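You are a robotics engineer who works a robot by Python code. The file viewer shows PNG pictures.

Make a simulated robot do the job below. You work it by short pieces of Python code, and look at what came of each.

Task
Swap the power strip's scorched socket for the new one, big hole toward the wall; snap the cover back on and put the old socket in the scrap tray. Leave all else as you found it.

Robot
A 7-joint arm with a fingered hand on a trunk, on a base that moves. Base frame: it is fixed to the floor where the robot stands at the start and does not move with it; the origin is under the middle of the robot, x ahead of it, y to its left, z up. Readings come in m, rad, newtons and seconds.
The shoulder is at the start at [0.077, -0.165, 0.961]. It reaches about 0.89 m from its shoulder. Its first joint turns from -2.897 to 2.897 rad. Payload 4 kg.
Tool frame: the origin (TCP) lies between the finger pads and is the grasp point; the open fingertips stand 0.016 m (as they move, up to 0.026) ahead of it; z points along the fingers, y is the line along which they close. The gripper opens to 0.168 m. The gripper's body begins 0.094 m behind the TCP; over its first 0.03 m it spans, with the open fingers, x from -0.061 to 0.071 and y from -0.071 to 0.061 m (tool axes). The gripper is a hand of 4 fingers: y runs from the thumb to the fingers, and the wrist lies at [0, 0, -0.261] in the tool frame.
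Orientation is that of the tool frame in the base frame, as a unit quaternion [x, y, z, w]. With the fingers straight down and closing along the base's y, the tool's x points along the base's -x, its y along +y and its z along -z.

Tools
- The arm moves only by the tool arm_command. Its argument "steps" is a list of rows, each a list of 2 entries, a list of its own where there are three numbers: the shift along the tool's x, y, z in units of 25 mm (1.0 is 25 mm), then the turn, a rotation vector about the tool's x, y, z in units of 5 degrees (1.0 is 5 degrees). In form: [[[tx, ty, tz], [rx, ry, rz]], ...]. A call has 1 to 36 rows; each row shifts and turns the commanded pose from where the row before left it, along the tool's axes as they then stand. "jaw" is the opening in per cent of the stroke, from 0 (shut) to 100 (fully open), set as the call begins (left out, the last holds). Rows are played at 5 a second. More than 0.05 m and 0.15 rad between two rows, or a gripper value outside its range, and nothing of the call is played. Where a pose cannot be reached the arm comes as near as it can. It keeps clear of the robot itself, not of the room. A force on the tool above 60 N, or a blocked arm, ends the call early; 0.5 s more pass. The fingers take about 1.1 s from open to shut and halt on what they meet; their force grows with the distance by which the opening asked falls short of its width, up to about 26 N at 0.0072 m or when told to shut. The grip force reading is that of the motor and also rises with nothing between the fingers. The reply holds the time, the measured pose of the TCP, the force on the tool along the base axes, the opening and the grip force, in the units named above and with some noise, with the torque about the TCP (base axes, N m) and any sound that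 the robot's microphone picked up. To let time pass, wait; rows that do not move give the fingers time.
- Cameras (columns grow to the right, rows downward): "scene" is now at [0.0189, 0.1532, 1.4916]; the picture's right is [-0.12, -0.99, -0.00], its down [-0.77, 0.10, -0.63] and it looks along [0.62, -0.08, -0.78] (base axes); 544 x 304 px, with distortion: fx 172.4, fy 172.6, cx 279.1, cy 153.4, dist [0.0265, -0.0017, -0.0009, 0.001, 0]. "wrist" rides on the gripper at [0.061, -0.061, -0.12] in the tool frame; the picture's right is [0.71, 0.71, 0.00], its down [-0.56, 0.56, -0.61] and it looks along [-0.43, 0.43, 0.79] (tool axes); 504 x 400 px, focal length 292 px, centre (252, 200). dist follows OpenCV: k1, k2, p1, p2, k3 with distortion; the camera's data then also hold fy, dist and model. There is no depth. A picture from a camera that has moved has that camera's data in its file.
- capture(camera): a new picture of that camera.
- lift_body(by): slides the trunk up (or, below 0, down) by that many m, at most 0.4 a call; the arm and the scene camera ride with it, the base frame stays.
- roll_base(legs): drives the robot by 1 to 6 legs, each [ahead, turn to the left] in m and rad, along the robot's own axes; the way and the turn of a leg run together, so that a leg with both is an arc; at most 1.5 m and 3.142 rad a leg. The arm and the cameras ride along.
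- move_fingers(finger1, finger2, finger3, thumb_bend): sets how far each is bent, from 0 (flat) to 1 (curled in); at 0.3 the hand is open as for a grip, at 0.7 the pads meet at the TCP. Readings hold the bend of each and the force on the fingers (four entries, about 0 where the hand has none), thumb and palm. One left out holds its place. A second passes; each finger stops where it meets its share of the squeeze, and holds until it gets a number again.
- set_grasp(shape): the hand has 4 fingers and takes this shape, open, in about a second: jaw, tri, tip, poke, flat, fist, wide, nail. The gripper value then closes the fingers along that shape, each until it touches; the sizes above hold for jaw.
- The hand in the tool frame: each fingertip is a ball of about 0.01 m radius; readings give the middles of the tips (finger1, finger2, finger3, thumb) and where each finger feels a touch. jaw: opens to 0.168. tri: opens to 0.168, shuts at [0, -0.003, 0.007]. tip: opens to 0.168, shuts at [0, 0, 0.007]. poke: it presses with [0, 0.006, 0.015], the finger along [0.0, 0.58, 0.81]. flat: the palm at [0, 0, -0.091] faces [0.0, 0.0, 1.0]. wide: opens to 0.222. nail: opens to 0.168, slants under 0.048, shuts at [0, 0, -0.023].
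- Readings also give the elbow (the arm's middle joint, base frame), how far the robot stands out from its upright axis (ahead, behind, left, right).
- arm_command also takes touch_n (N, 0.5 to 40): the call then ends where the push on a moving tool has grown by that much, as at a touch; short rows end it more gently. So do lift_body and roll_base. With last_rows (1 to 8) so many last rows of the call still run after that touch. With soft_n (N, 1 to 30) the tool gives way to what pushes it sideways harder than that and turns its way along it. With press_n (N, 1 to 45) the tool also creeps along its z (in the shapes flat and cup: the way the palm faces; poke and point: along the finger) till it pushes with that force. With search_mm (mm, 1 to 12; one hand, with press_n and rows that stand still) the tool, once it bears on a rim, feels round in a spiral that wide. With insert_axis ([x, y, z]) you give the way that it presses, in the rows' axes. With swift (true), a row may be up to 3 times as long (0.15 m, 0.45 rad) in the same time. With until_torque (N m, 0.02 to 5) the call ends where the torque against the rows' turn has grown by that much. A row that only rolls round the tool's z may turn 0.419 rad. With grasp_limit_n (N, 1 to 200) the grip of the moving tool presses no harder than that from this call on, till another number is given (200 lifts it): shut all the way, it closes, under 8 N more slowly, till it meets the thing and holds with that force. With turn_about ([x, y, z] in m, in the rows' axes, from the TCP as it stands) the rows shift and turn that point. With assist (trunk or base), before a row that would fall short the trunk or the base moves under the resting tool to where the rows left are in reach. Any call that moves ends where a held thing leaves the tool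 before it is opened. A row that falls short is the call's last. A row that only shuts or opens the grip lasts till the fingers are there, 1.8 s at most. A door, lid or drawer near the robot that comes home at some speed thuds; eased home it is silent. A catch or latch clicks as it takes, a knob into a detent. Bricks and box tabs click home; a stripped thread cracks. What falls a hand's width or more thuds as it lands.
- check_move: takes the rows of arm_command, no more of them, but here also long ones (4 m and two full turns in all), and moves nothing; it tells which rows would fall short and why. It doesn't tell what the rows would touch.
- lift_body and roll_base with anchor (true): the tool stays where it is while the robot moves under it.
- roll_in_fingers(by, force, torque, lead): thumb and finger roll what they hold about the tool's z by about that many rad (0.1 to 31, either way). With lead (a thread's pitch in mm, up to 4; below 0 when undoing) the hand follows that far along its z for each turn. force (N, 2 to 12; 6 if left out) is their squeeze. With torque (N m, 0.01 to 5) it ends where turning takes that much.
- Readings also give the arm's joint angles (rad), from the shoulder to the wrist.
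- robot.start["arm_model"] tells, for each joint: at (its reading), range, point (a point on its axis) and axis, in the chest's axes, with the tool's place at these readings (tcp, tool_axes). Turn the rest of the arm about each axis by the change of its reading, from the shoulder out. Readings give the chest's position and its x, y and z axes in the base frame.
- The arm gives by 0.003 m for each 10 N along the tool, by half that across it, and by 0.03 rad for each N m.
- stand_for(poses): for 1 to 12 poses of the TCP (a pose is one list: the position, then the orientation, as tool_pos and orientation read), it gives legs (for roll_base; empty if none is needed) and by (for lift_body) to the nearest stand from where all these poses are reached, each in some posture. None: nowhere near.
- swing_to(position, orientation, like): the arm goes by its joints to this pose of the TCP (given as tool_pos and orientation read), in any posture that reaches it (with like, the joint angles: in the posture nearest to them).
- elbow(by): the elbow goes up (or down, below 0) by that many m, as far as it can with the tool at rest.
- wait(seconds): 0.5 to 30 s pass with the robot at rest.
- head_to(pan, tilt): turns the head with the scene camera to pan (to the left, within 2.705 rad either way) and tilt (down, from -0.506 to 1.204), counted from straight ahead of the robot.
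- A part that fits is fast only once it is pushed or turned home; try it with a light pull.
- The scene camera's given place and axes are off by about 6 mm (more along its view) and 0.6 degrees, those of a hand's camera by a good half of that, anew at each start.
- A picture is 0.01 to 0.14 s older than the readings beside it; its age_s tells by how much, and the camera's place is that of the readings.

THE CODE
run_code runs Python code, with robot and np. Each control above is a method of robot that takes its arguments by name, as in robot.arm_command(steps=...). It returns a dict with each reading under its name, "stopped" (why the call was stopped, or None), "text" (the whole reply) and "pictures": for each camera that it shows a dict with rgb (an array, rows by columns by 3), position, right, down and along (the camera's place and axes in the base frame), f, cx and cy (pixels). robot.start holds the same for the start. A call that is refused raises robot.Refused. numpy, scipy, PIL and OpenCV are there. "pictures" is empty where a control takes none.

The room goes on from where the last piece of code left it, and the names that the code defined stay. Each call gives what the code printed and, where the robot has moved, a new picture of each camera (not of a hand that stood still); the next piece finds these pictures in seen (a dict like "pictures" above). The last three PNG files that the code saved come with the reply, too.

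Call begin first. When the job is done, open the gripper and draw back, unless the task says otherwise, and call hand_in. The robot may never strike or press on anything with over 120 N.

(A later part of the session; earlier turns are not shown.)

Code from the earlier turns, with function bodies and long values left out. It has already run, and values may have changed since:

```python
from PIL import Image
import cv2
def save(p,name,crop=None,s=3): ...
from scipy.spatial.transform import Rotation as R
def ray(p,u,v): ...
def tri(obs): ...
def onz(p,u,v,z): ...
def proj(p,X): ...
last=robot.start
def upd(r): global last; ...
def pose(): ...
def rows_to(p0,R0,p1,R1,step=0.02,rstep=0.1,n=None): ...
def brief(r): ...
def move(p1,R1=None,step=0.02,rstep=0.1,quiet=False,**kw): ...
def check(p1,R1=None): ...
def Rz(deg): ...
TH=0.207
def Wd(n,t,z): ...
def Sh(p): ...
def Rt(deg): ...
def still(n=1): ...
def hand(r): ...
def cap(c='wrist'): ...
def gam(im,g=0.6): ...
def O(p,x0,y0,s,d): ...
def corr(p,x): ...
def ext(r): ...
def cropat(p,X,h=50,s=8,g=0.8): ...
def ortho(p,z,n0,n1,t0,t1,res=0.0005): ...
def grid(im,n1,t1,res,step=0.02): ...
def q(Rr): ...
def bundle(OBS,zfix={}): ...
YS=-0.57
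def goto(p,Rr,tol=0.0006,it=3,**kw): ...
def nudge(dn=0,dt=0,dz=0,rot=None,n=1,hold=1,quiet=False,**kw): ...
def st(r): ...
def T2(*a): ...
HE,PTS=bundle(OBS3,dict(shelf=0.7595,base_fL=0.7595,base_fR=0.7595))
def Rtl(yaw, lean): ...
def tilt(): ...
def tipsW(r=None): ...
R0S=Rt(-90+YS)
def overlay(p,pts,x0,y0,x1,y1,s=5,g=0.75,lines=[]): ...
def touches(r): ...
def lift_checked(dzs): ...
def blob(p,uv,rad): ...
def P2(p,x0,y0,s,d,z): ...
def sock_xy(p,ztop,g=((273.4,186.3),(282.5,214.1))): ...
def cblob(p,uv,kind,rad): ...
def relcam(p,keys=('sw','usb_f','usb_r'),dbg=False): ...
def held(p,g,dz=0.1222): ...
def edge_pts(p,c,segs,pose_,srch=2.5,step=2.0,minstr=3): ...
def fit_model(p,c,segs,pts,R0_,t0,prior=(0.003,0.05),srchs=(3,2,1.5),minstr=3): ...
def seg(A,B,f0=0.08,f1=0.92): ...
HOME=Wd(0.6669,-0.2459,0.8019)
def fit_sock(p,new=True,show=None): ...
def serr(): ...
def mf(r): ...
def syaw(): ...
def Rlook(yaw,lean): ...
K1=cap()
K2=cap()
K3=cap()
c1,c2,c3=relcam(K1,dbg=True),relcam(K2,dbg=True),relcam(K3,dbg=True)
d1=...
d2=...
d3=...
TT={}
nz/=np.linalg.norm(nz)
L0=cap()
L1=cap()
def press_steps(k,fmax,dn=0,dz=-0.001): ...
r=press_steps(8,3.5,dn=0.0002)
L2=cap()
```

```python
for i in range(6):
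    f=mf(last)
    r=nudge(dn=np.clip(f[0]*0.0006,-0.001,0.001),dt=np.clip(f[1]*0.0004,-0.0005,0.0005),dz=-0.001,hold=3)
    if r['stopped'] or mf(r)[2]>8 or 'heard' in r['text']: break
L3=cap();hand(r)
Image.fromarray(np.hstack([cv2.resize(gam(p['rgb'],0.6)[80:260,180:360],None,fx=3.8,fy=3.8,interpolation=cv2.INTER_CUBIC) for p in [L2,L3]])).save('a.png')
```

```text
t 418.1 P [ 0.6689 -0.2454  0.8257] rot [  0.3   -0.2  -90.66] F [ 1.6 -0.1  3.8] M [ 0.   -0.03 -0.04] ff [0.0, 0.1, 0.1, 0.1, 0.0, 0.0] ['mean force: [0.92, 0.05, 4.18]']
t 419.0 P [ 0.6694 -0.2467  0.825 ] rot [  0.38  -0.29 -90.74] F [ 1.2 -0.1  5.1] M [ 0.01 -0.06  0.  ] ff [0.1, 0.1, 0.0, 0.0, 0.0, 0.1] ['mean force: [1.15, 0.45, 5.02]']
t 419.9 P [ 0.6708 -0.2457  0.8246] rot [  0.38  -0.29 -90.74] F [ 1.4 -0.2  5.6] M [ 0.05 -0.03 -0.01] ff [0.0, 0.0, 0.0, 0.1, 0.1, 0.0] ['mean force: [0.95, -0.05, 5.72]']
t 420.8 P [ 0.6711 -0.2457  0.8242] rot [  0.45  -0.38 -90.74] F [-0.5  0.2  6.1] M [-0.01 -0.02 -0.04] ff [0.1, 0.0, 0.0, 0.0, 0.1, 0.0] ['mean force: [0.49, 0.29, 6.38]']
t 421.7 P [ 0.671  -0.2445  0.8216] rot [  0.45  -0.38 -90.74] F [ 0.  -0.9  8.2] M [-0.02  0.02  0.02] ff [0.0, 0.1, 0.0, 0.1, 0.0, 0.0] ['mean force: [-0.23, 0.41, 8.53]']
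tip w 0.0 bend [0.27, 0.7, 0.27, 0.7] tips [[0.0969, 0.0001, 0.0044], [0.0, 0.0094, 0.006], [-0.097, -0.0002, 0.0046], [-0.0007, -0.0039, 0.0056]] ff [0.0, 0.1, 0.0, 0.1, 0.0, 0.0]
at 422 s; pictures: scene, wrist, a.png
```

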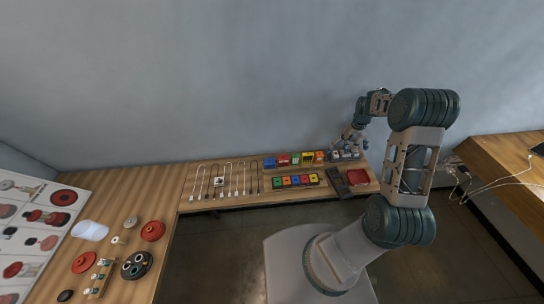

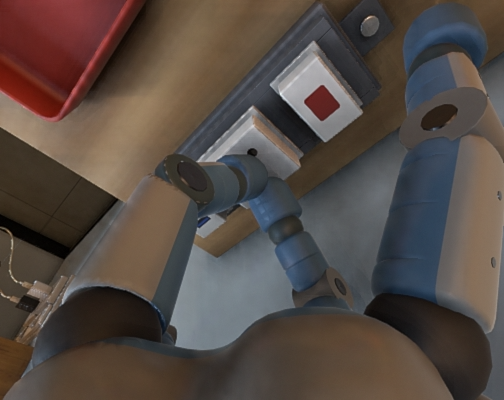

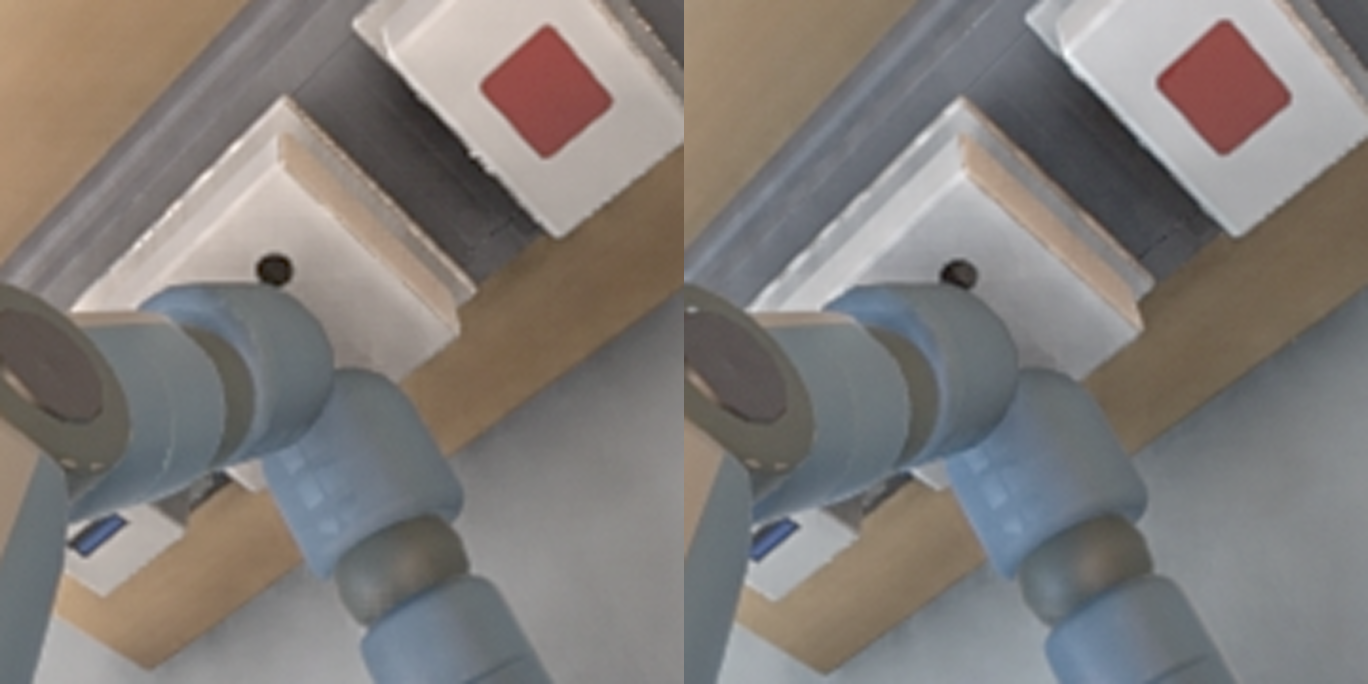

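```python
r=nudge(dz=0.006,n=3,hold=2);r=nudge(dz=0.02,n=3)
r=move(Wd(0.625,-0.246,0.865),R0S,step=0.012,quiet=True);r=upd(robot.wait(seconds=0.5));L4=cap()
r=move(Wd(0.60,-0.246,0.875),R0S,step=0.012,quiet=True)
r=upd(robot.arm_command(steps=still(6),jaw=60));r=upd(robot.wait(seconds=0.5));L5=cap()
r=move(Wd(0.59,-0.246,0.875),Rt(-20),step=0.012,quiet=True);r=upd(robot.wait(seconds=0.5));L6=cap()
def holes3(ps,guess):
    cs=[relcam(p) for p in ps];out=[]
    for G,rad in zip(guess,[0.0048,0.0048,0.006]):
        ob=[]
        for p,c in zip(ps,cs):
            uv=cblob(p,proj(c,G)[0],'dark',rad*292/np.linalg.norm(G-c['position']));ob.append((c,*uv))
        X,e=tri(ob);out.append(X);print(Sh(X-HOME),np.round(e,4))
    nz=np.cross(out[2]-(out[0]+out[1])/2,out[0]-out[1]);nz/=np.linalg.norm(nz);print('normal deg',np.degrees(Sh(nz)[:2]))
    return out
Image.fromarray(np.hstack([cropat(p,Wd(0.667,-0.246,0.80),45,7,0.55) for p in [L5,L6]])).save('a.png')
hs=holes3([L5,L6],[HOME+Wd(-0.009,0.0095,0.005),HOME+Wd(-0.009,-0.0095,0.005),HOME+Wd(0.008,0,0.005)])
```

```text
t 422.8 P [ 0.6702 -0.2451  0.8265] rot [  0.14  -0.18 -90.74] F [-0.7  0.1  0.3] M [-0.02 -0.01 -0.01] ff [0.1, 0.0, 0.1, 0.0, 0.0, 0.0] ['mean force: [-0.26, -0.06, 0.06]']
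t 423.9 P [ 0.6714 -0.2456  0.846 ] rot [  0.14  -0.18 -90.74] F [ 0.3 -0.1 -0.1] M [-0.01 -0.02  0.  ] ff [0.0, 0.1, 0.0, 0.1, 0.0, 0.0] []
crop 269 137 7
crop 170 160 7
[-0.0064  0.0099  0.004 ] [0. 0.]
[-0.0067 -0.0092  0.0041] [0. 0.]
[0.0109 0.0001 0.0034] [0. 0.]
normal deg [2.181  0.2244]
at 433 s; pictures: scene, wrist, a.png
```

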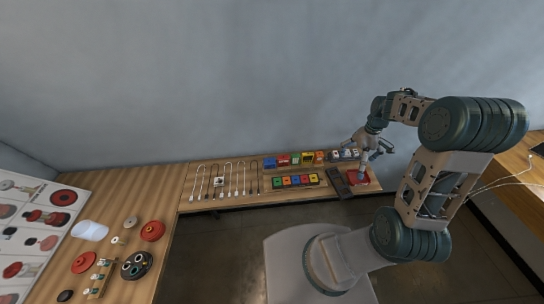

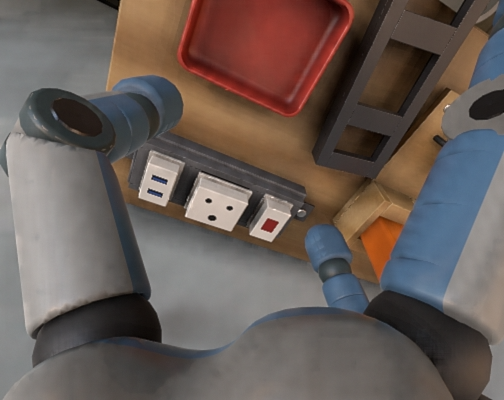

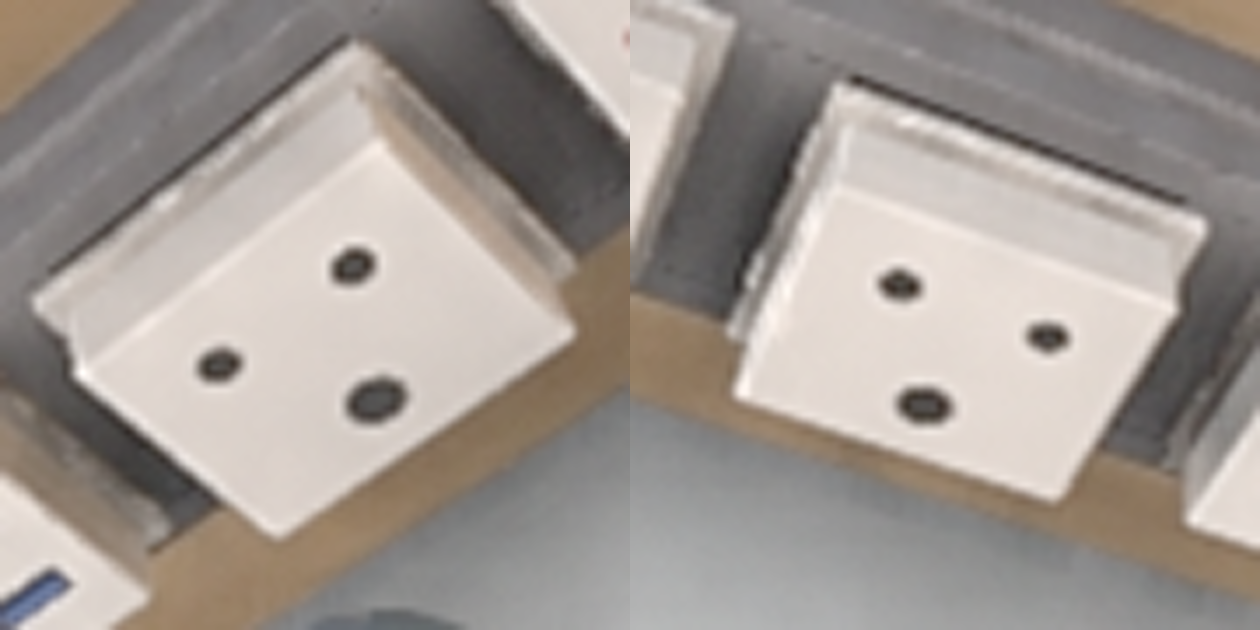

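```python
r=move(Wd(0.59,-0.246,0.875),R0S,step=0.012,quiet=True)
r=upd(robot.arm_command(steps=still(8),jaw=0));r=upd(robot.wait(seconds=1));hand(r)
r=move(Wd(0.664,-0.246,0.84),R0S,step=0.008,quiet=True,touch_n=2.5);st(r)
p=Sh(last['tool_pos'])
r=nudge(dn=0.6642-p[0],dt=-0.2459-p[1],dz=0.8245-p[2],n=6,touch_n=2.5)
for i in range(14):
    f=mf(last) if i else np.zeros(3)
    r=nudge(dn=np.clip(f[0]*0.0004,-0.001,0.001),dt=np.clip(f[1]*0.0003,-0.0005,0.0005),dz=-0.001,hold=2)
    if r['stopped'] or mf(r)[2]>19 or 'heard' in r['text']: break
```

```text
tip w 0.0002 bend [0.27, 0.71, 0.27, 0.7] tips [[0.0981, -0.0004, 0.0054], [0.0007, 0.0079, 0.0058], [-0.0975, 0.0003, 0.0053], [-0.0002, -0.0048, 0.0057]] ff [0.1, 0.0, 0.0, 0.1, 0.1, 0.0]
t 446.0 P [ 0.6632 -0.247   0.8404] rot [  0.12   0.39 -90.5 ] F [-0.3 -0.4 -0.2] M [-0.   -0.02 -0.02] ff [0.1, 0.1, 0.1, 0.0, 0.2, 0.0] []
t 447.8 P [ 0.6648 -0.2453  0.8249] rot [  0.2   0.3 -90.5] F [-0.6 -0.2  0.1] M [ 0.02 -0.   -0.01] ff [0.0, 0.1, 0.0, 0.0, 0.0, 0.1] []
t 448.5 P [ 0.6656 -0.2455  0.8243] rot [  0.2   0.3 -90.5] F [ 0.1 -1.4 -0.8] M [-0.01  0.01  0.01] ff [0.0, 0.0, 0.0, 0.1, 0.0, 0.0] ['mean force: [0.04, -0.31, 0.13]']
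t 449.2 P [ 0.6656 -0.2455  0.8238] rot [  0.2   0.3 -90.5] F [0.7 0.8 1.7] M [-0.   -0.02  0.01] ff [0.0, 0.0, 0.0, 0.0, 0.0, 0.1] ['mean force: [-0.16, 0.33, 1.53]']
t 449.9 P [ 0.6657 -0.2435  0.8239] rot [  0.27   0.22 -90.5 ] F [-0.1 -0.1  2.7] M [-0.01  0.01  0.  ] ff [0.0, 0.0, 0.0, 0.1, 0.0, 0.1] ['mean force: [-0.48, -0.62, 2.67]']
t 450.6 P [ 0.6657 -0.2435  0.8239] rot [  0.27   0.22 -90.5 ] F [-0.1  1.1  4.9] M [-0.05  0.03 -0.03] ff [0.1, 0.1, 0.1, 0.0, 0.0, 0.0] ['mean force: [-0.73, 0.35, 5.28]']
t 451.3 P [ 0.6656 -0.2435  0.8238] rot [  0.27   0.22 -90.5 ] F [-0.   1.4  8. ] M [-0.04  0.05 -0.04] ff [0.0, 0.0, 0.1, 0.1, 0.0, 0.0] ['mean force: [-0.66, -0.03, 7.42]']
t 452.0 P [ 0.6652 -0.2436  0.8236] rot [  0.52   0.27 -90.42] F [ 0.8 -0.4  9.1] M [ 0.02 -0.01  0.  ] ff [0.0, 0.0, 0.0, 0.0, 0.0, 0.0] ['mean force: [0.58, -0.5, 9.5]']
t 452.7 P [ 0.6634 -0.2454  0.8215] rot [  0.43   0.2  -90.42] F [0.3 0.4 8.2] M [-0.02  0.04  0.02] ff [0.0, 0.0, 0.1, 0.0, 0.1, 0.1] ['mean force: [-0.1, 0.01, 7.95]']
t 453.4 P [ 0.6649 -0.2456  0.8214] rot [  0.43   0.2  -90.42] F [-0.3  0.6  7.1] M [-0.   -0.02 -0.03] ff [0.1, 0.0, 0.1, 0.0, 0.0, 0.0] ['mean force: [-0.21, -0.03, 7.63]', 'heard: snap']
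at 453 s; pictures: scene, wrist
```

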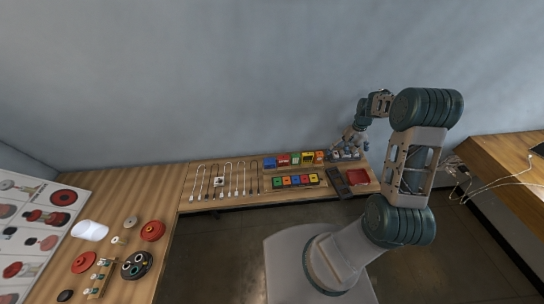

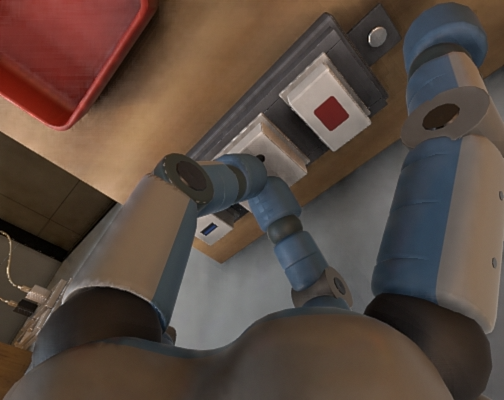

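```python
r=press_steps(4,13)
r=nudge(dz=0.008,n=3,hold=1);r=nudge(dz=0.02,n=3)
r=move(Wd(0.60,-0.246,0.875),R0S,step=0.012,quiet=True)
r=upd(robot.arm_command(steps=still(6),jaw=60));r=upd(robot.wait(seconds=0.5));L7=cap()
r=move(Wd(0.59,-0.246,0.875),Rt(-20),step=0.012,quiet=True);r=upd(robot.wait(seconds=0.5));L8=cap()
Image.fromarray(np.hstack([cropat(p,Wd(0.667,-0.246,0.80),70,5,0.55) for p in [L7,L8]])).save('a.png')
hs=holes3([L7,L8],[HOME+Wd(-0.0076,0.0095,0.0),HOME+Wd(-0.0076,-0.0095,0.0),HOME+Wd(0.0097,0,0.0)])
```

```text
t 454.3 P [ 0.6642 -0.2461  0.8188] rot [  0.43   0.2  -90.42] F [-1.3 -0.9  8.5] M [-0.01  0.   -0.02] ff [0.0, 0.0, 0.1, 0.0, 0.1, 0.1] ['mean force: [-0.82, 0.11, 8.14]']
t 455.2 P [ 0.6641 -0.246   0.8186] rot [  0.43   0.2  -90.42] F [-0.3  1.2  9.8] M [ 0.02 -0.02 -0.01] ff [0.0, 0.1, 0.0, 0.0, 0.0, 0.0] ['mean force: [-0.79, 0.23, 9.63]']
t 456.1 P [ 0.664  -0.246   0.8185] rot [  0.52   0.27 -90.42] F [-1.   0.  12.6] M [ 0.02 -0.02  0.01] ff [0.0, 0.1, 0.0, 0.1, 0.0, 0.0] ['mean force: [-1.14, -0.24, 11.9]']
t 457.0 P [ 0.664  -0.246   0.8184] rot [  0.52   0.27 -90.42] F [-1.5  0.6 14.3] M [-0.05 -0.01 -0.02] ff [0.1, 0.0, 0.0, 0.1, 0.1, 0.0] ['mean force: [-1.21, 0.14, 14.3]']
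t 457.9 P [ 0.6645 -0.2458  0.8217] rot [  0.29   0.38 -90.42] F [-0.1 -0.4  1.3] M [ 0.    0.02 -0.02] ff [0.0, 0.0, 0.0, 0.0, 0.0, 0.1] []
t 458.8 P [ 0.666  -0.246   0.8408] rot [  0.36   0.29 -90.42] F [-0.2  0.1  0.7] M [ 0.   -0.03  0.  ] ff [0.0, 0.0, 0.0, 0.1, 0.0, 0.1] []
crop 242 114 5
crop 146 136 5
[-0.0076  0.0098 -0.    ] [0. 0.]
[-0.0077 -0.0093 -0.0003] [0. 0.]
[ 0.01    0.0001 -0.0003] [0. 0.]
normal deg [ 0.5673 -0.9597]
at 467 s; pictures: scene, wrist, a.png
```

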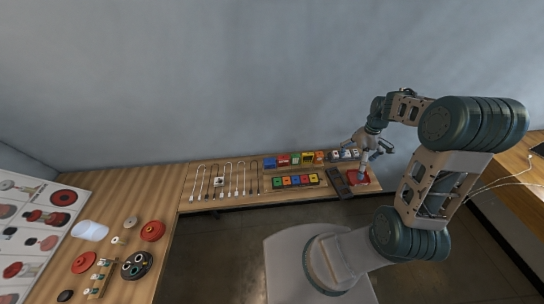

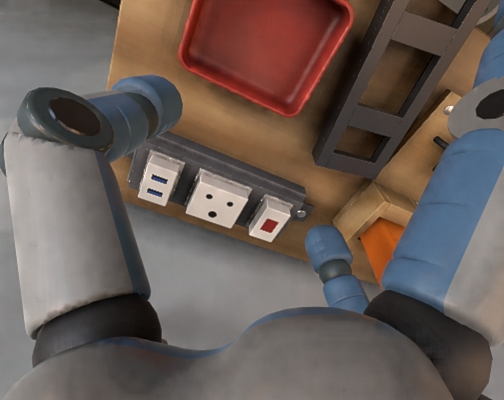

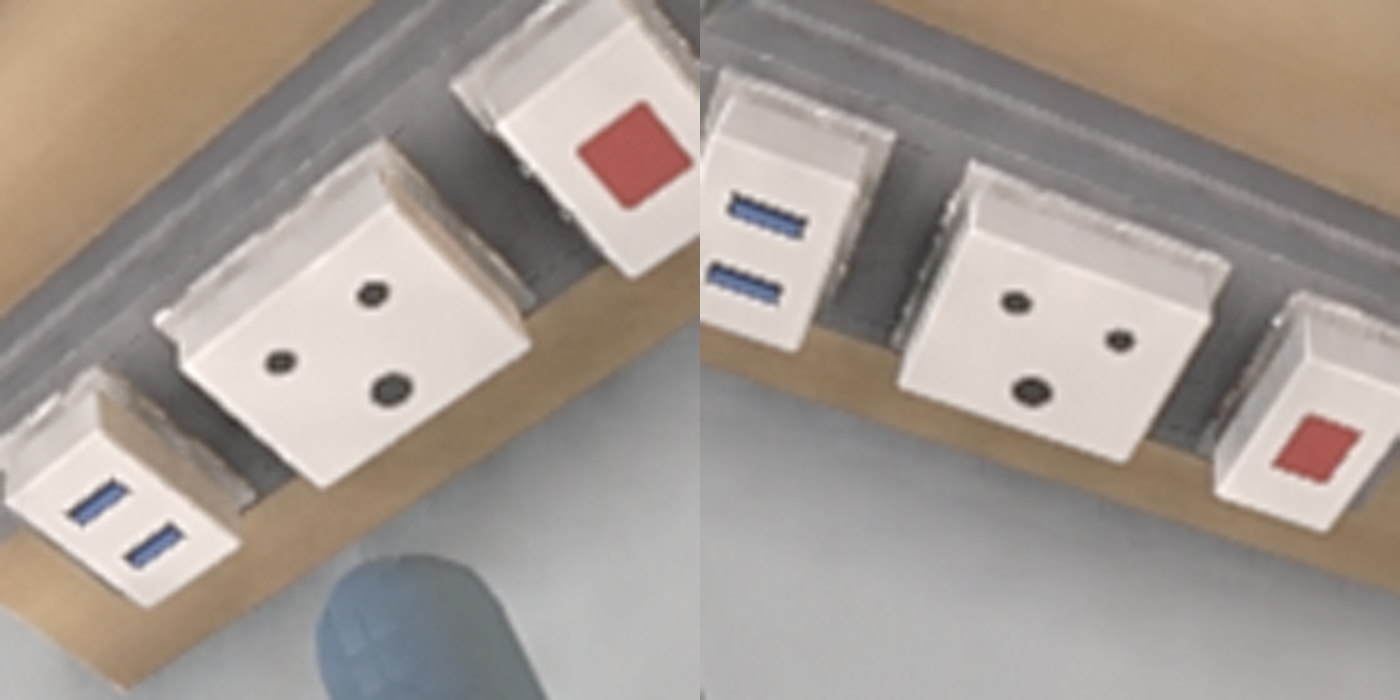

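```python
RC=Rt(-80)
r=move(Wd(0.512,-0.168,0.90),RC,step=0.012,quiet=True)
r=upd(robot.arm_command(steps=still(6),jaw=100,grasp_limit_n=200));r=upd(robot.wait(seconds=0.5))
r=move(Wd(0.517,-0.168,0.865),RC,step=0.012,quiet=True);r=upd(robot.wait(seconds=0.5));Q0=cap();st(r)
save(gam(Q0['rgb'],0.55),'a.png',(130,0,400,250),5)
```

```text
t 473.4 P [ 0.5176 -0.1685  0.8651] rot [ -0.24   0.25 -80.  ] F [0.4 0.  0.4] M [0.03 0.   0.  ] ff [0.0, 0.0, 0.0, 0.1, 0.1, 0.1] ['mean force: [-0.19, -0.3, -0.28]']
at 473 s; pictures: scene, wrist, a.png
```

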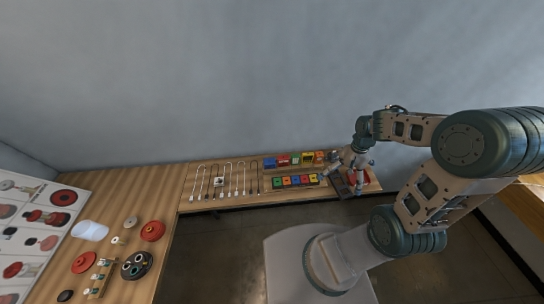

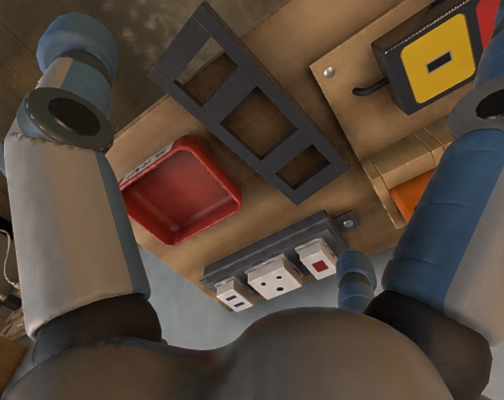

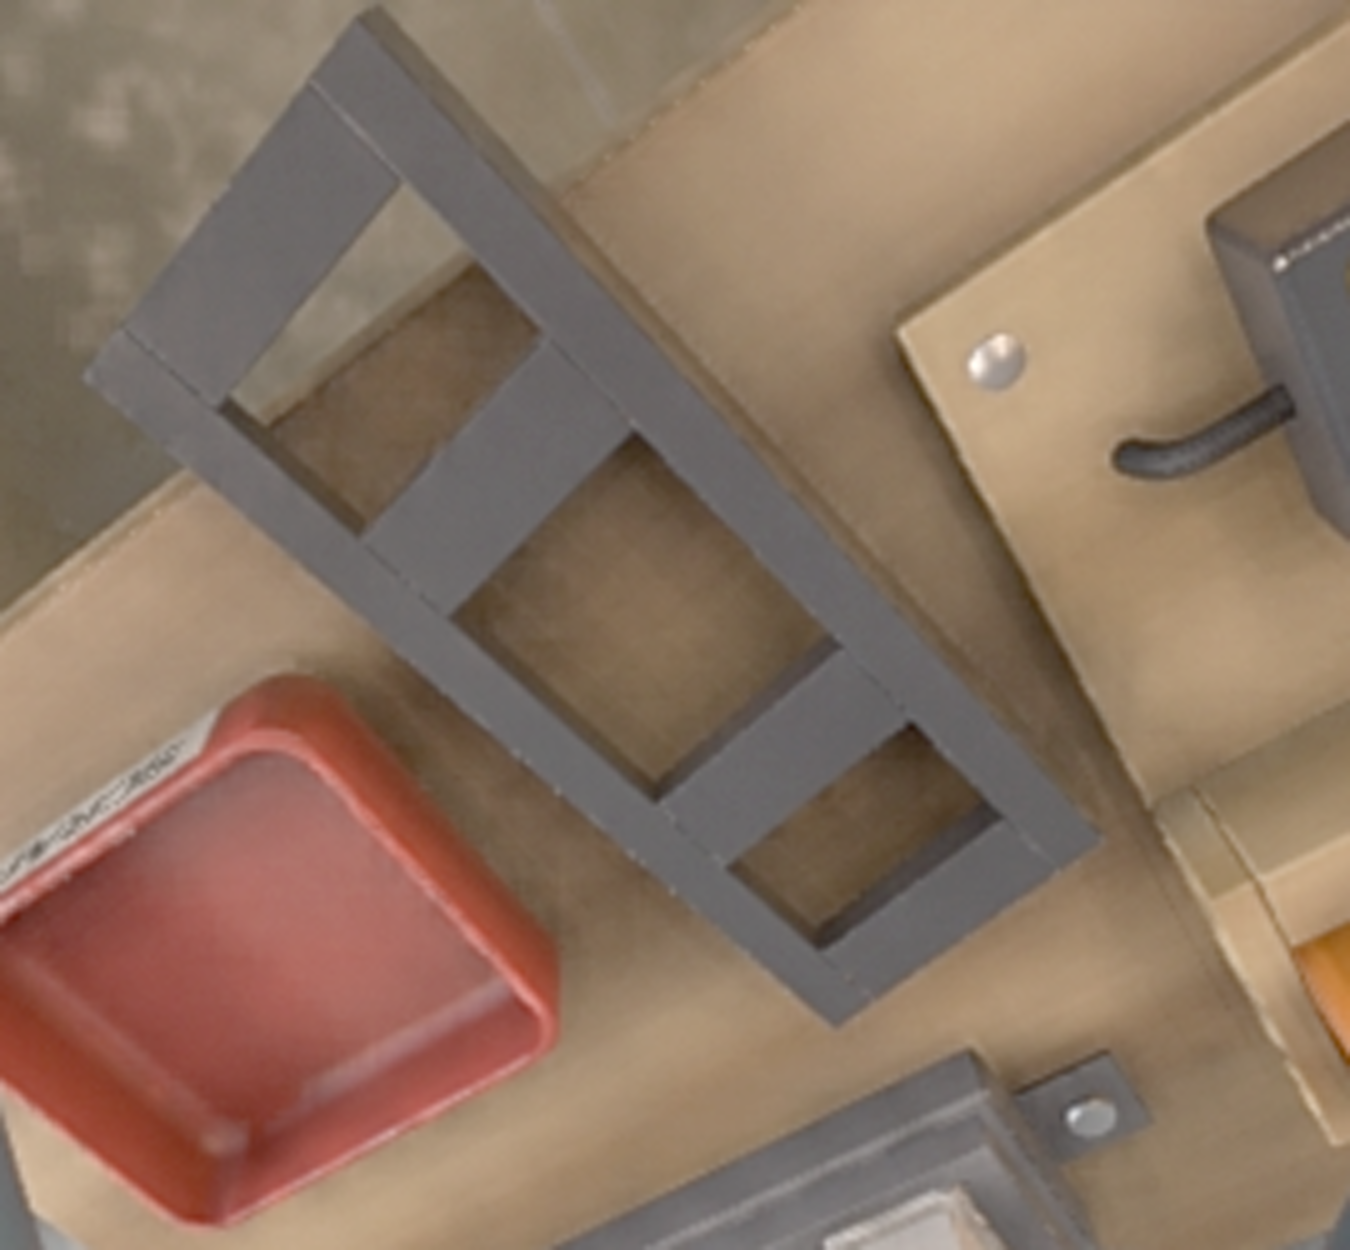

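```python
cq=relcam(Q0,dbg=True)
dq=dict(fR=(361,14),rR=(82,377),rL=(838,1028),fL=(1102,843),w1fR=(400,180),w1fL=(544,333),w1rL=(361,537),w1rR=(217,408),w2fR=(635,428),w2fL=(845,648),w2rL=(657,803),w2rR=(449,617),w3fR=(913,719),w3fL=(1004,818),w3rL=(820,950),w3rR=(724,866))
for zt in [0.7815]:
    CP={k:Sh(onz(cq,130+u/5,v/5,zt)) for k,(u,v) in dq.items()}
    cc=np.mean([CP[k] for k in ['fR','rR','rL','fL']],0);ly=CP['fL']+CP['rL']-CP['fR']-CP['rR'];ly/=np.linalg.norm(ly);lx=np.array([ly[1],-ly[0],0])
    cyaw=np.degrees(np.arctan2(-ly[0],ly[1]));print(cc,cyaw)
    for k,v in CP.items(): print(k,round((v-cc)@lx,4),round((v-cc)@ly,4))
```

```text
dpos [-0.0008 -0.0004 -0.0009] dyaw -0.01 res [-0.01 -0.02  0.05 -0.02 -0.04  0.03]
[ 0.5204 -0.1647  0.7815] -80.7422887014017
fR -0.0291 -0.0796
rR 0.0291 -0.08
rL 0.0281 0.0798
fL -0.0281 0.0798
w1fR -0.0192 -0.0652
w1fL -0.0192 -0.0402
w1rL 0.0194 -0.0396
w1rR 0.0195 -0.0648
w2fR -0.0193 -0.0229
w2fL -0.0195 0.0228
w2rL 0.0192 0.0223
w2rR 0.0195 -0.0226
w3fR -0.0196 0.0395
w3fL -0.0193 0.0644
w3rL 0.0192 0.0638
w3rR 0.0196 0.039
at 473 s; pictures: none, as the robot has not moved
```

```python
r=upd(robot.move_fingers(finger1=0.05,finger2=0.27,finger3=0.9,thumb_bend=0.27));r=upd(robot.wait(seconds=6));hand(r)
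if r['bend'][2]<0.88: r=upd(robot.wait(seconds=3));hand(r)
RC=Rt(-80.7)
r=move(Wd(0.5208,-0.1645,0.81),RC,step=0.008,quiet=True,touch_n=3);st(r)
CA,CB=0.0287,0.0797;WA=0.0194
def cover_segs(inhand=True):
    S=[seg((CA,-CB,0),(CA,CB,0),0.1,0.42),seg((CA,-CB,0),(CA,CB,0),0.8,0.97),       # rear top edge
       seg((-CA,-CB,0),(CA,-CB,0),0.03,0.3),seg((-CA,CB,0),(CA,CB,0),0.1,0.95),          # ends
       seg((-CA,-CB,-0.022),(-CA,CB,-0.022),0.03,0.9),                                   # front foot edge
       seg((-WA,-0.0645,0),(WA,-0.0645,0),0.1,0.75),seg((-WA,-0.0645,0),(-WA,-0.0395,0),0.12,0.88),
       seg((-WA,-0.0226,0),(WA,-0.0226,0),0.1,0.7),seg((-WA,-0.0226,0),(-WA,0.0226,0),0.08,0.45),
       seg((-WA,0.0395,0),(-WA,0.0645,0),0.3,0.85)]
    return S
CSEG=cover_segs()
def cover_lines(Rr,t):
    Ls=[[(-CA,-CB,0),(CA,-CB,0),(CA,CB,0),(-CA,CB,0)],[(-CA,-CB,0),(-CA,CB,0),(-CA,CB,-0.022),(-CA,-CB,-0.022)]]
    for a,b in [(-0.0645,-0.0395),(-0.0226,0.0226),(0.0395,0.0645)]: Ls.append([(-WA,a,0),(WA,a,0),(WA,b,0),(-WA,b,0)])
    return [Rr.apply(L)+t for L in Ls]
def draw(p,c,Ls,box,s=4,g=0.55,pts=[]):
    x0,y0,x1,y1=box;im=cv2.resize(gam(p['rgb'][y0:y1,x0:x1],g),None,fx=s,fy=s,interpolation=cv2.INTER_CUBIC)
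    for L in Ls:
        uv=((proj(c,np.array(L))-[x0,y0])*s-0.5)*16
        cv2.polylines(im,[uv.round().astype(np.int32)],True,(0,255,255),1,cv2.LINE_AA,4)
    for X in pts:
        u,v=(proj(c,X)[0]-[x0,y0])*s;cv2.drawMarker(im,(int(u),int(v)),(0,255,0),cv2.MARKER_CROSS,10,1)
    return im
Q1=cap();c=corr(Q1,HE)
(Rr,t),info,_=fit_model(Q1,c,CSEG,[],R.from_euler('z',TH+np.radians(cyaw)),Wd(*cc),prior=(0.003,0.01),srchs=(4,2,1.5),minstr=2)
print(Sh(t),np.degrees(Rr.as_euler('xyz'))-[0,0,np.degrees(TH)],info)
Image.fromarray(draw(Q1,c,cover_lines(Rr,t),(100,0,400,300))).save('a.png')
```

```text
fingers w 0.1439 bend [0.05, 0.27, 0.9, 0.29] tips [[0.1238, -0.0001, -0.0133], [0.0005, 0.0969, 0.0049], [0.0204, -0.0004, -0.0303], [0.0, -0.0986, 0.005]] ff [0.1, 0.1, 0.1, 0.0, 0.0, 0.1]
t 483.4 P [ 0.5217 -0.1648  0.8096] rot [ -0.01  -0.32 -80.51] F [ 1.1  0.1 -0.4] M [ 0.03 -0.01 -0.01] ff [0.1, 0.0, 0.0, 0.0, 0.0, 0.0] []
[ 0.5199 -0.1656  0.7812] [ -0.0851   0.037  -80.7888] {0: -0.0, 1: -0.01, 2: 0.13, 3: 0.01, 4: 0.0, 5: 0.25, 6: 0.0, 7: -0.37, 8: -0.06, 9: -0.26}
at 483 s; pictures: scene, wrist, a.png
```

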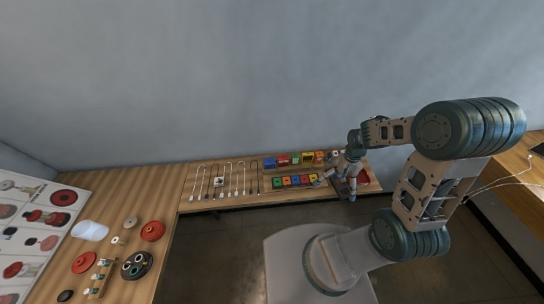

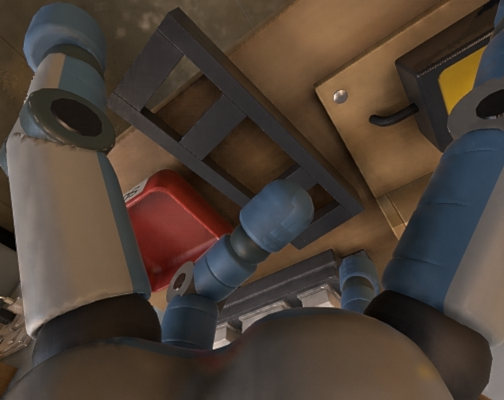

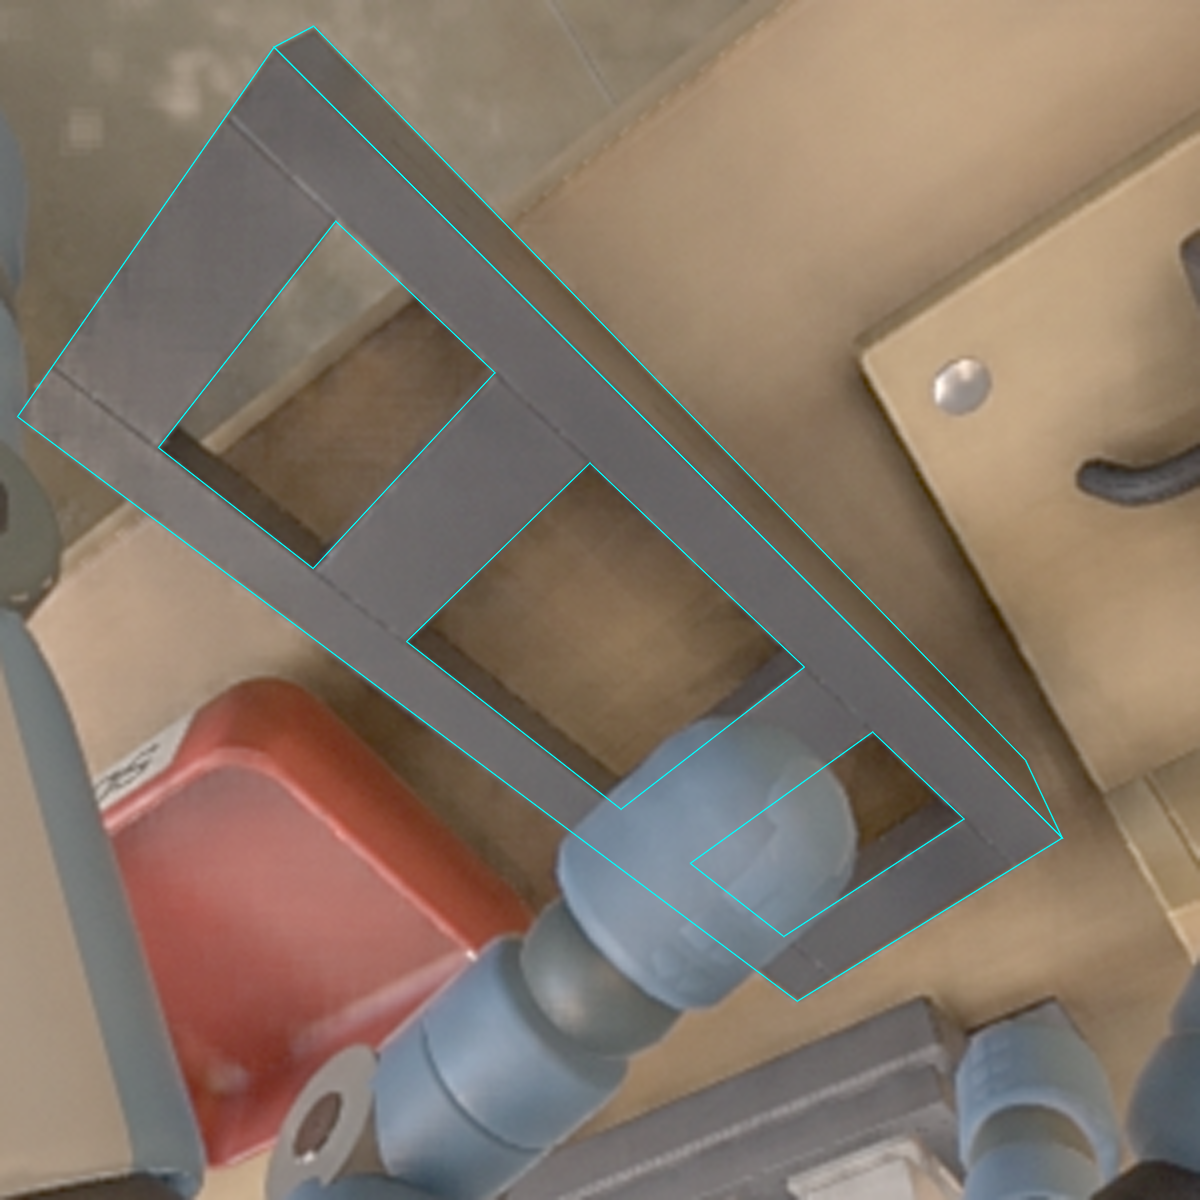

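```python
p=Sh(last['tool_pos'])
r=nudge(dn=0.5205-p[0],dt=-0.1652-p[1],dz=0.7792-p[2],n=10,hold=2,touch_n=2.5);print(tipsW())
if not r['stopped']:
    r=upd(robot.move_fingers(finger2=0.365,thumb_bend=0.333));hand(r);st(r)
    r=upd(robot.wait(seconds=1.5));hand(r);st(r)
```

```text
t 485.9 P [ 0.5209 -0.1642  0.78  ] rot [ -0.01  -0.32 -80.51] F [ 0.3 -0.9  0.4] M [-0.01  0.01  0.04] ff [0.0, 0.1, 0.0, 0.0, 0.0, 0.1] ['mean force: [-0.4, -0.42, -0.51]']
[[ 0.5004 -0.042   0.7926]
 [ 0.618  -0.1477  0.7755]
 [ 0.5171 -0.1439  0.8102]
 [ 0.4236 -0.1804  0.7751]]
fingers w 0.1382 bend [0.05, 0.31, 0.9, 0.33] tips [[0.1238, -0.0001, -0.0133], [-0.0004, 0.0911, 0.0048], [0.0204, -0.0004, -0.0303], [-0.0002, -0.0879, 0.0059]] ff [0.1, 1.6, 0.0, 0.0, 1.6, 0.1]
t 487.2 P [ 0.5209 -0.1642  0.78  ] rot [  0.16  -0.33 -80.51] F [ 0.  -0.4  0.6] M [-0.02  0.    0.01] ff [0.1, 1.6, 0.0, 0.0, 1.6, 0.1] ['mean force: [-0.12, 0.07, -0.09]', 'touch: [-, [0.0012, 0.0809, -0.0032], -, [0.0002, -0.0784, -0.0036]]']
fingers w 0.1374 bend [0.05, 0.32, 0.9, 0.33] tips [[0.1238, -0.0001, -0.0133], [-0.0006, 0.09, 0.0049], [0.0204, -0.0004, -0.0303], [0.0002, -0.0859, 0.007]] ff [0.1, 7.3, 0.0, 0.1, 7.7, 0.0]
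t 488.7 P [ 0.5208 -0.1642  0.7801] rot [ -0.01  -0.32 -80.51] F [-1.   0.1 -0.3] M [-0.06  0.03 -0.01] ff [0.1, 7.3, 0.0, 0.1, 7.7, 0.0] ['mean force: [-0.13, -0.07, -0.14]', 'touch: [-, [-0.0001, 0.0824, -0.0031], -, [-0.0002, -0.0782, -0.0024]]']
at 489 s; pictures: scene, wrist
```

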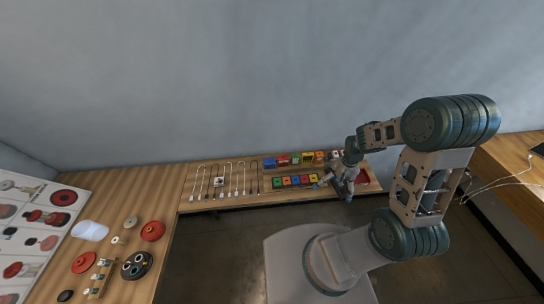

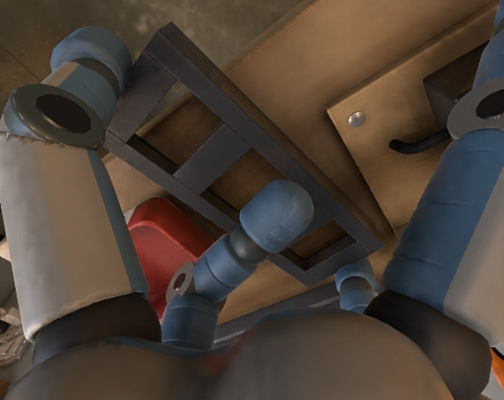

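```python
def toolpose_of(c):
    # tool frame from the (uncorrected) camera data
    Cc=np.stack([c['right'],c['down'],c['along']],1)
    Rt_=R.from_matrix(Cc@CT.T);return np.array(c['position'])-Rt_.apply(PT),Rt_
_p,_R=np.array(Q0r['tool_pos']) if 'Q0r' in globals() else None,None
R00=R.from_quat(robot.start['orientation'])
_a=np.array([-0.43,0.43,0.79]);_a/=np.linalg.norm(_a);_r=np.array([1,1,0])/np.sqrt(2);CT=np.stack([_r,np.cross(_a,_r),_a],1);PT=np.array([0.061,-0.061,-0.12])
INH=[R.from_matrix(np.diag([-1,1,-1.])),np.array([0,0.002,-0.002])]
def cover_inhand(p,show=False,upd_=True):
    c=corr(p,HE);tp,tR=toolpose_of(p)
    (Rr,t),info,_=fit_model(p,c,CSEG,[],tR*INH[0],tp+tR.apply(INH[1]),prior=(0.004,0.05),srchs=(4,2,1.5),minstr=2)
    Ri,ti=tR.inv()*Rr,tR.inv().apply(t-tp)
    if upd_: INH[0],INH[1]=Ri,ti
    print('   in hand',ti,'rot',np.degrees((R.from_matrix(np.diag([-1,1,-1.])).inv()*Ri).as_rotvec()).round(2),'world',Sh(t),(np.degrees(Rr.as_euler('xyz'))-[0,0,np.degrees(TH)]).round(2),'maxres',max(abs(v) for v in info.values()))
    if show: Image.fromarray(draw(p,c,cover_lines(Rr,t),(90,0,400,310))).save(show)
    return Rr,t
cover_inhand(cap())
r=nudge(dz=0.005,n=2,hold=2);cover_inhand(cap())
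r=nudge(dz=0.02,n=4,hold=2);cover_inhand(cap())
r=nudge(dz=0.06,n=6,hold=2);cover_inhand(cap(),'a.png');hand(r)
```

```text
in hand [-0.0006  0.0018 -0.0014] rot [ 0.04  0.4  -0.09] world [ 0.5231 -0.1641  0.7822] [  0.26  -0.15 -80.63] maxres 0.72
t 489.6 P [ 0.5209 -0.1649  0.7844] rot [ -0.01  -0.32 -80.51] F [-0.  -0.2 -0.8] M [-0.   -0.01  0.04] ff [0.0, 7.3, 0.0, 0.0, 7.5, 0.1] ['mean force: [-0.3, 0.11, -0.15]', 'touch: [-, [0.0005, 0.0822, -0.0035], -, [0.0002, -0.0786, -0.0017]]']
   in hand [-0.0006  0.0019 -0.0013] rot [ 0.16  0.52 -0.05] world [ 0.5236 -0.1655  0.7874] [  0.39  -0.18 -80.66] maxres 0.88
t 490.9 P [ 0.5191 -0.1649  0.8047] rot [ -0.01  -0.32 -80.51] F [-0.1  0.1  0. ] M [ 0.01  0.01 -0.01] ff [0.0, 7.4, 0.0, 0.0, 7.5, 0.0] ['mean force: [-0.22, 0.11, -0.44]', 'touch: [-, [-0.0004, 0.0812, -0.0036], -, [-0.0008, -0.078, -0.0023]]']
   in hand [-0.0004  0.002  -0.0013] rot [ 0.02 -0.19 -0.08] world [ 0.5225 -0.1639  0.8074] [  0.28  -0.65 -80.61] maxres 0.38
t 492.6 P [ 0.5204 -0.1646  0.8652] rot [  0.16  -0.33 -80.51] F [-0.2  0.5 -0.5] M [-0.01 -0.01 -0.02] ff [0.0, 7.3, 0.1, 0.0, 7.4, 0.1] ['mean force: [-0.4, 0.38, -0.09]', 'touch: [-, [0.0004, 0.0821, -0.0024], -, [0.0006, -0.0781, -0.0021]]']
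   in hand [-0.0004  0.002  -0.0011] rot [ 0.1  -0.15 -0.08] world [ 0.5231 -0.1653  0.8672] [  0.37  -0.66 -80.73] maxres 0.14
fingers w 0.1375 bend [0.05, 0.32, 0.9, 0.33] tips [[0.1238, -0.0001, -0.0133], [-0.0006, 0.09, 0.0049], [0.0204, -0.0004, -0.0303], [0.0002, -0.0859, 0.007]] ff [0.0, 7.3, 0.1, 0.0, 7.4, 0.1]
at 493 s; pictures: scene, wrist, a.png
```

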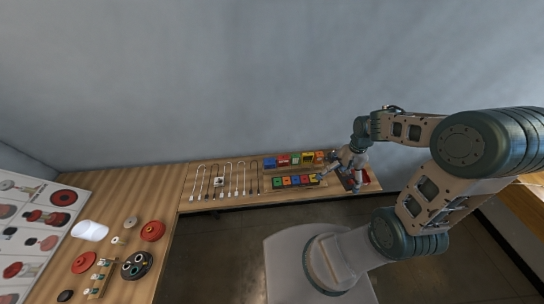

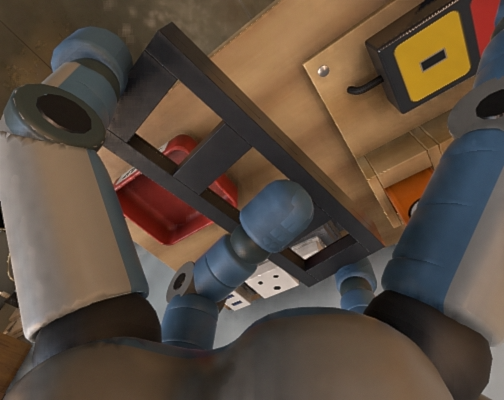

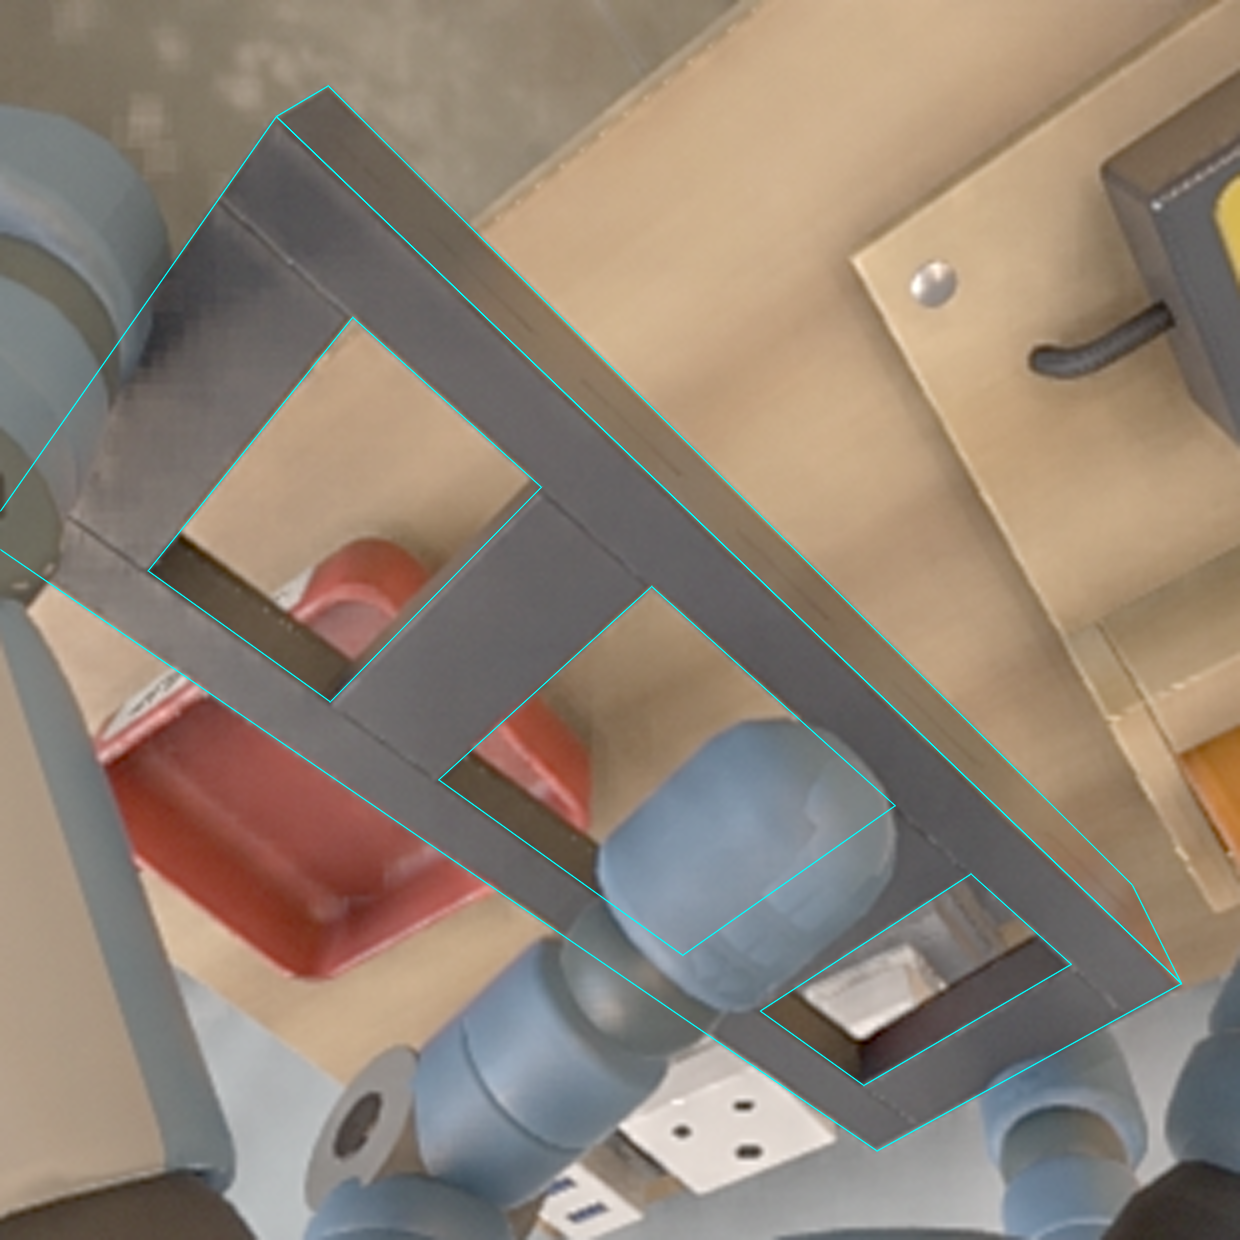

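```python
RH=Rt(YS)
r=move(Wd(0.56,-0.2478,0.885),RH,step=0.01,rstep=0.06,quiet=True);st(r)
r=move(Wd(0.6666,-0.2478,0.86),RH,step=0.008,quiet=True,touch_n=3);st(r)
r=move(Wd(0.6666,-0.2478,0.831),RH,step=0.005,quiet=True,touch_n=2.5);st(r)
r=upd(robot.wait(seconds=0.5));U0=cap();cover_inhand(U0,'a.png')
save(gam(U0['rgb'],0.5),'b.png',(90,0,400,310),4)
```

```text
t 497.9 P [ 0.56   -0.2472  0.8851] rot [ 0.03  0.23 -1.19] F [ 0.6 -0.5 -1.6] M [ 0.03  0.01 -0.02] ff [0.1, 7.5, 0.0, 0.1, 7.4, 0.1] ['touch: [-, [0.0005, 0.0821, -0.0029], -, [0.001, -0.0778, -0.0014]]']
t 502.7 P [ 0.6675 -0.2483  0.8593] rot [-0.25 -0.2  -0.27] F [-0.1  0.  -0.1] M [0.   0.01 0.01] ff [0.0, 7.3, 0.0, 0.0, 7.4, 0.0] ['touch: [-, [-0.0008, 0.0829, -0.0038], -, [0.0007, -0.0781, -0.0024]]']
t 504.3 P [ 0.6647 -0.2486  0.8297] rot [ 0.11 -0.01 -0.5 ] F [ 0.  -0.8  0.2] M [-0.03 -0.03 -0.02] ff [0.1, 7.4, 0.1, 0.1, 7.3, 0.1] ['touch: [-, [-0.0007, 0.0822, -0.0026], -, [0.0002, -0.0772, -0.0022]]']
   in hand [-0.0006  0.002  -0.001 ] rot [ 0.15  0.46 -0.07] world [ 0.666  -0.246   0.8326] [ 0.33  0.11 -0.57] maxres 0.24
at 505 s; pictures: scene, wrist, a.png, b.png
```

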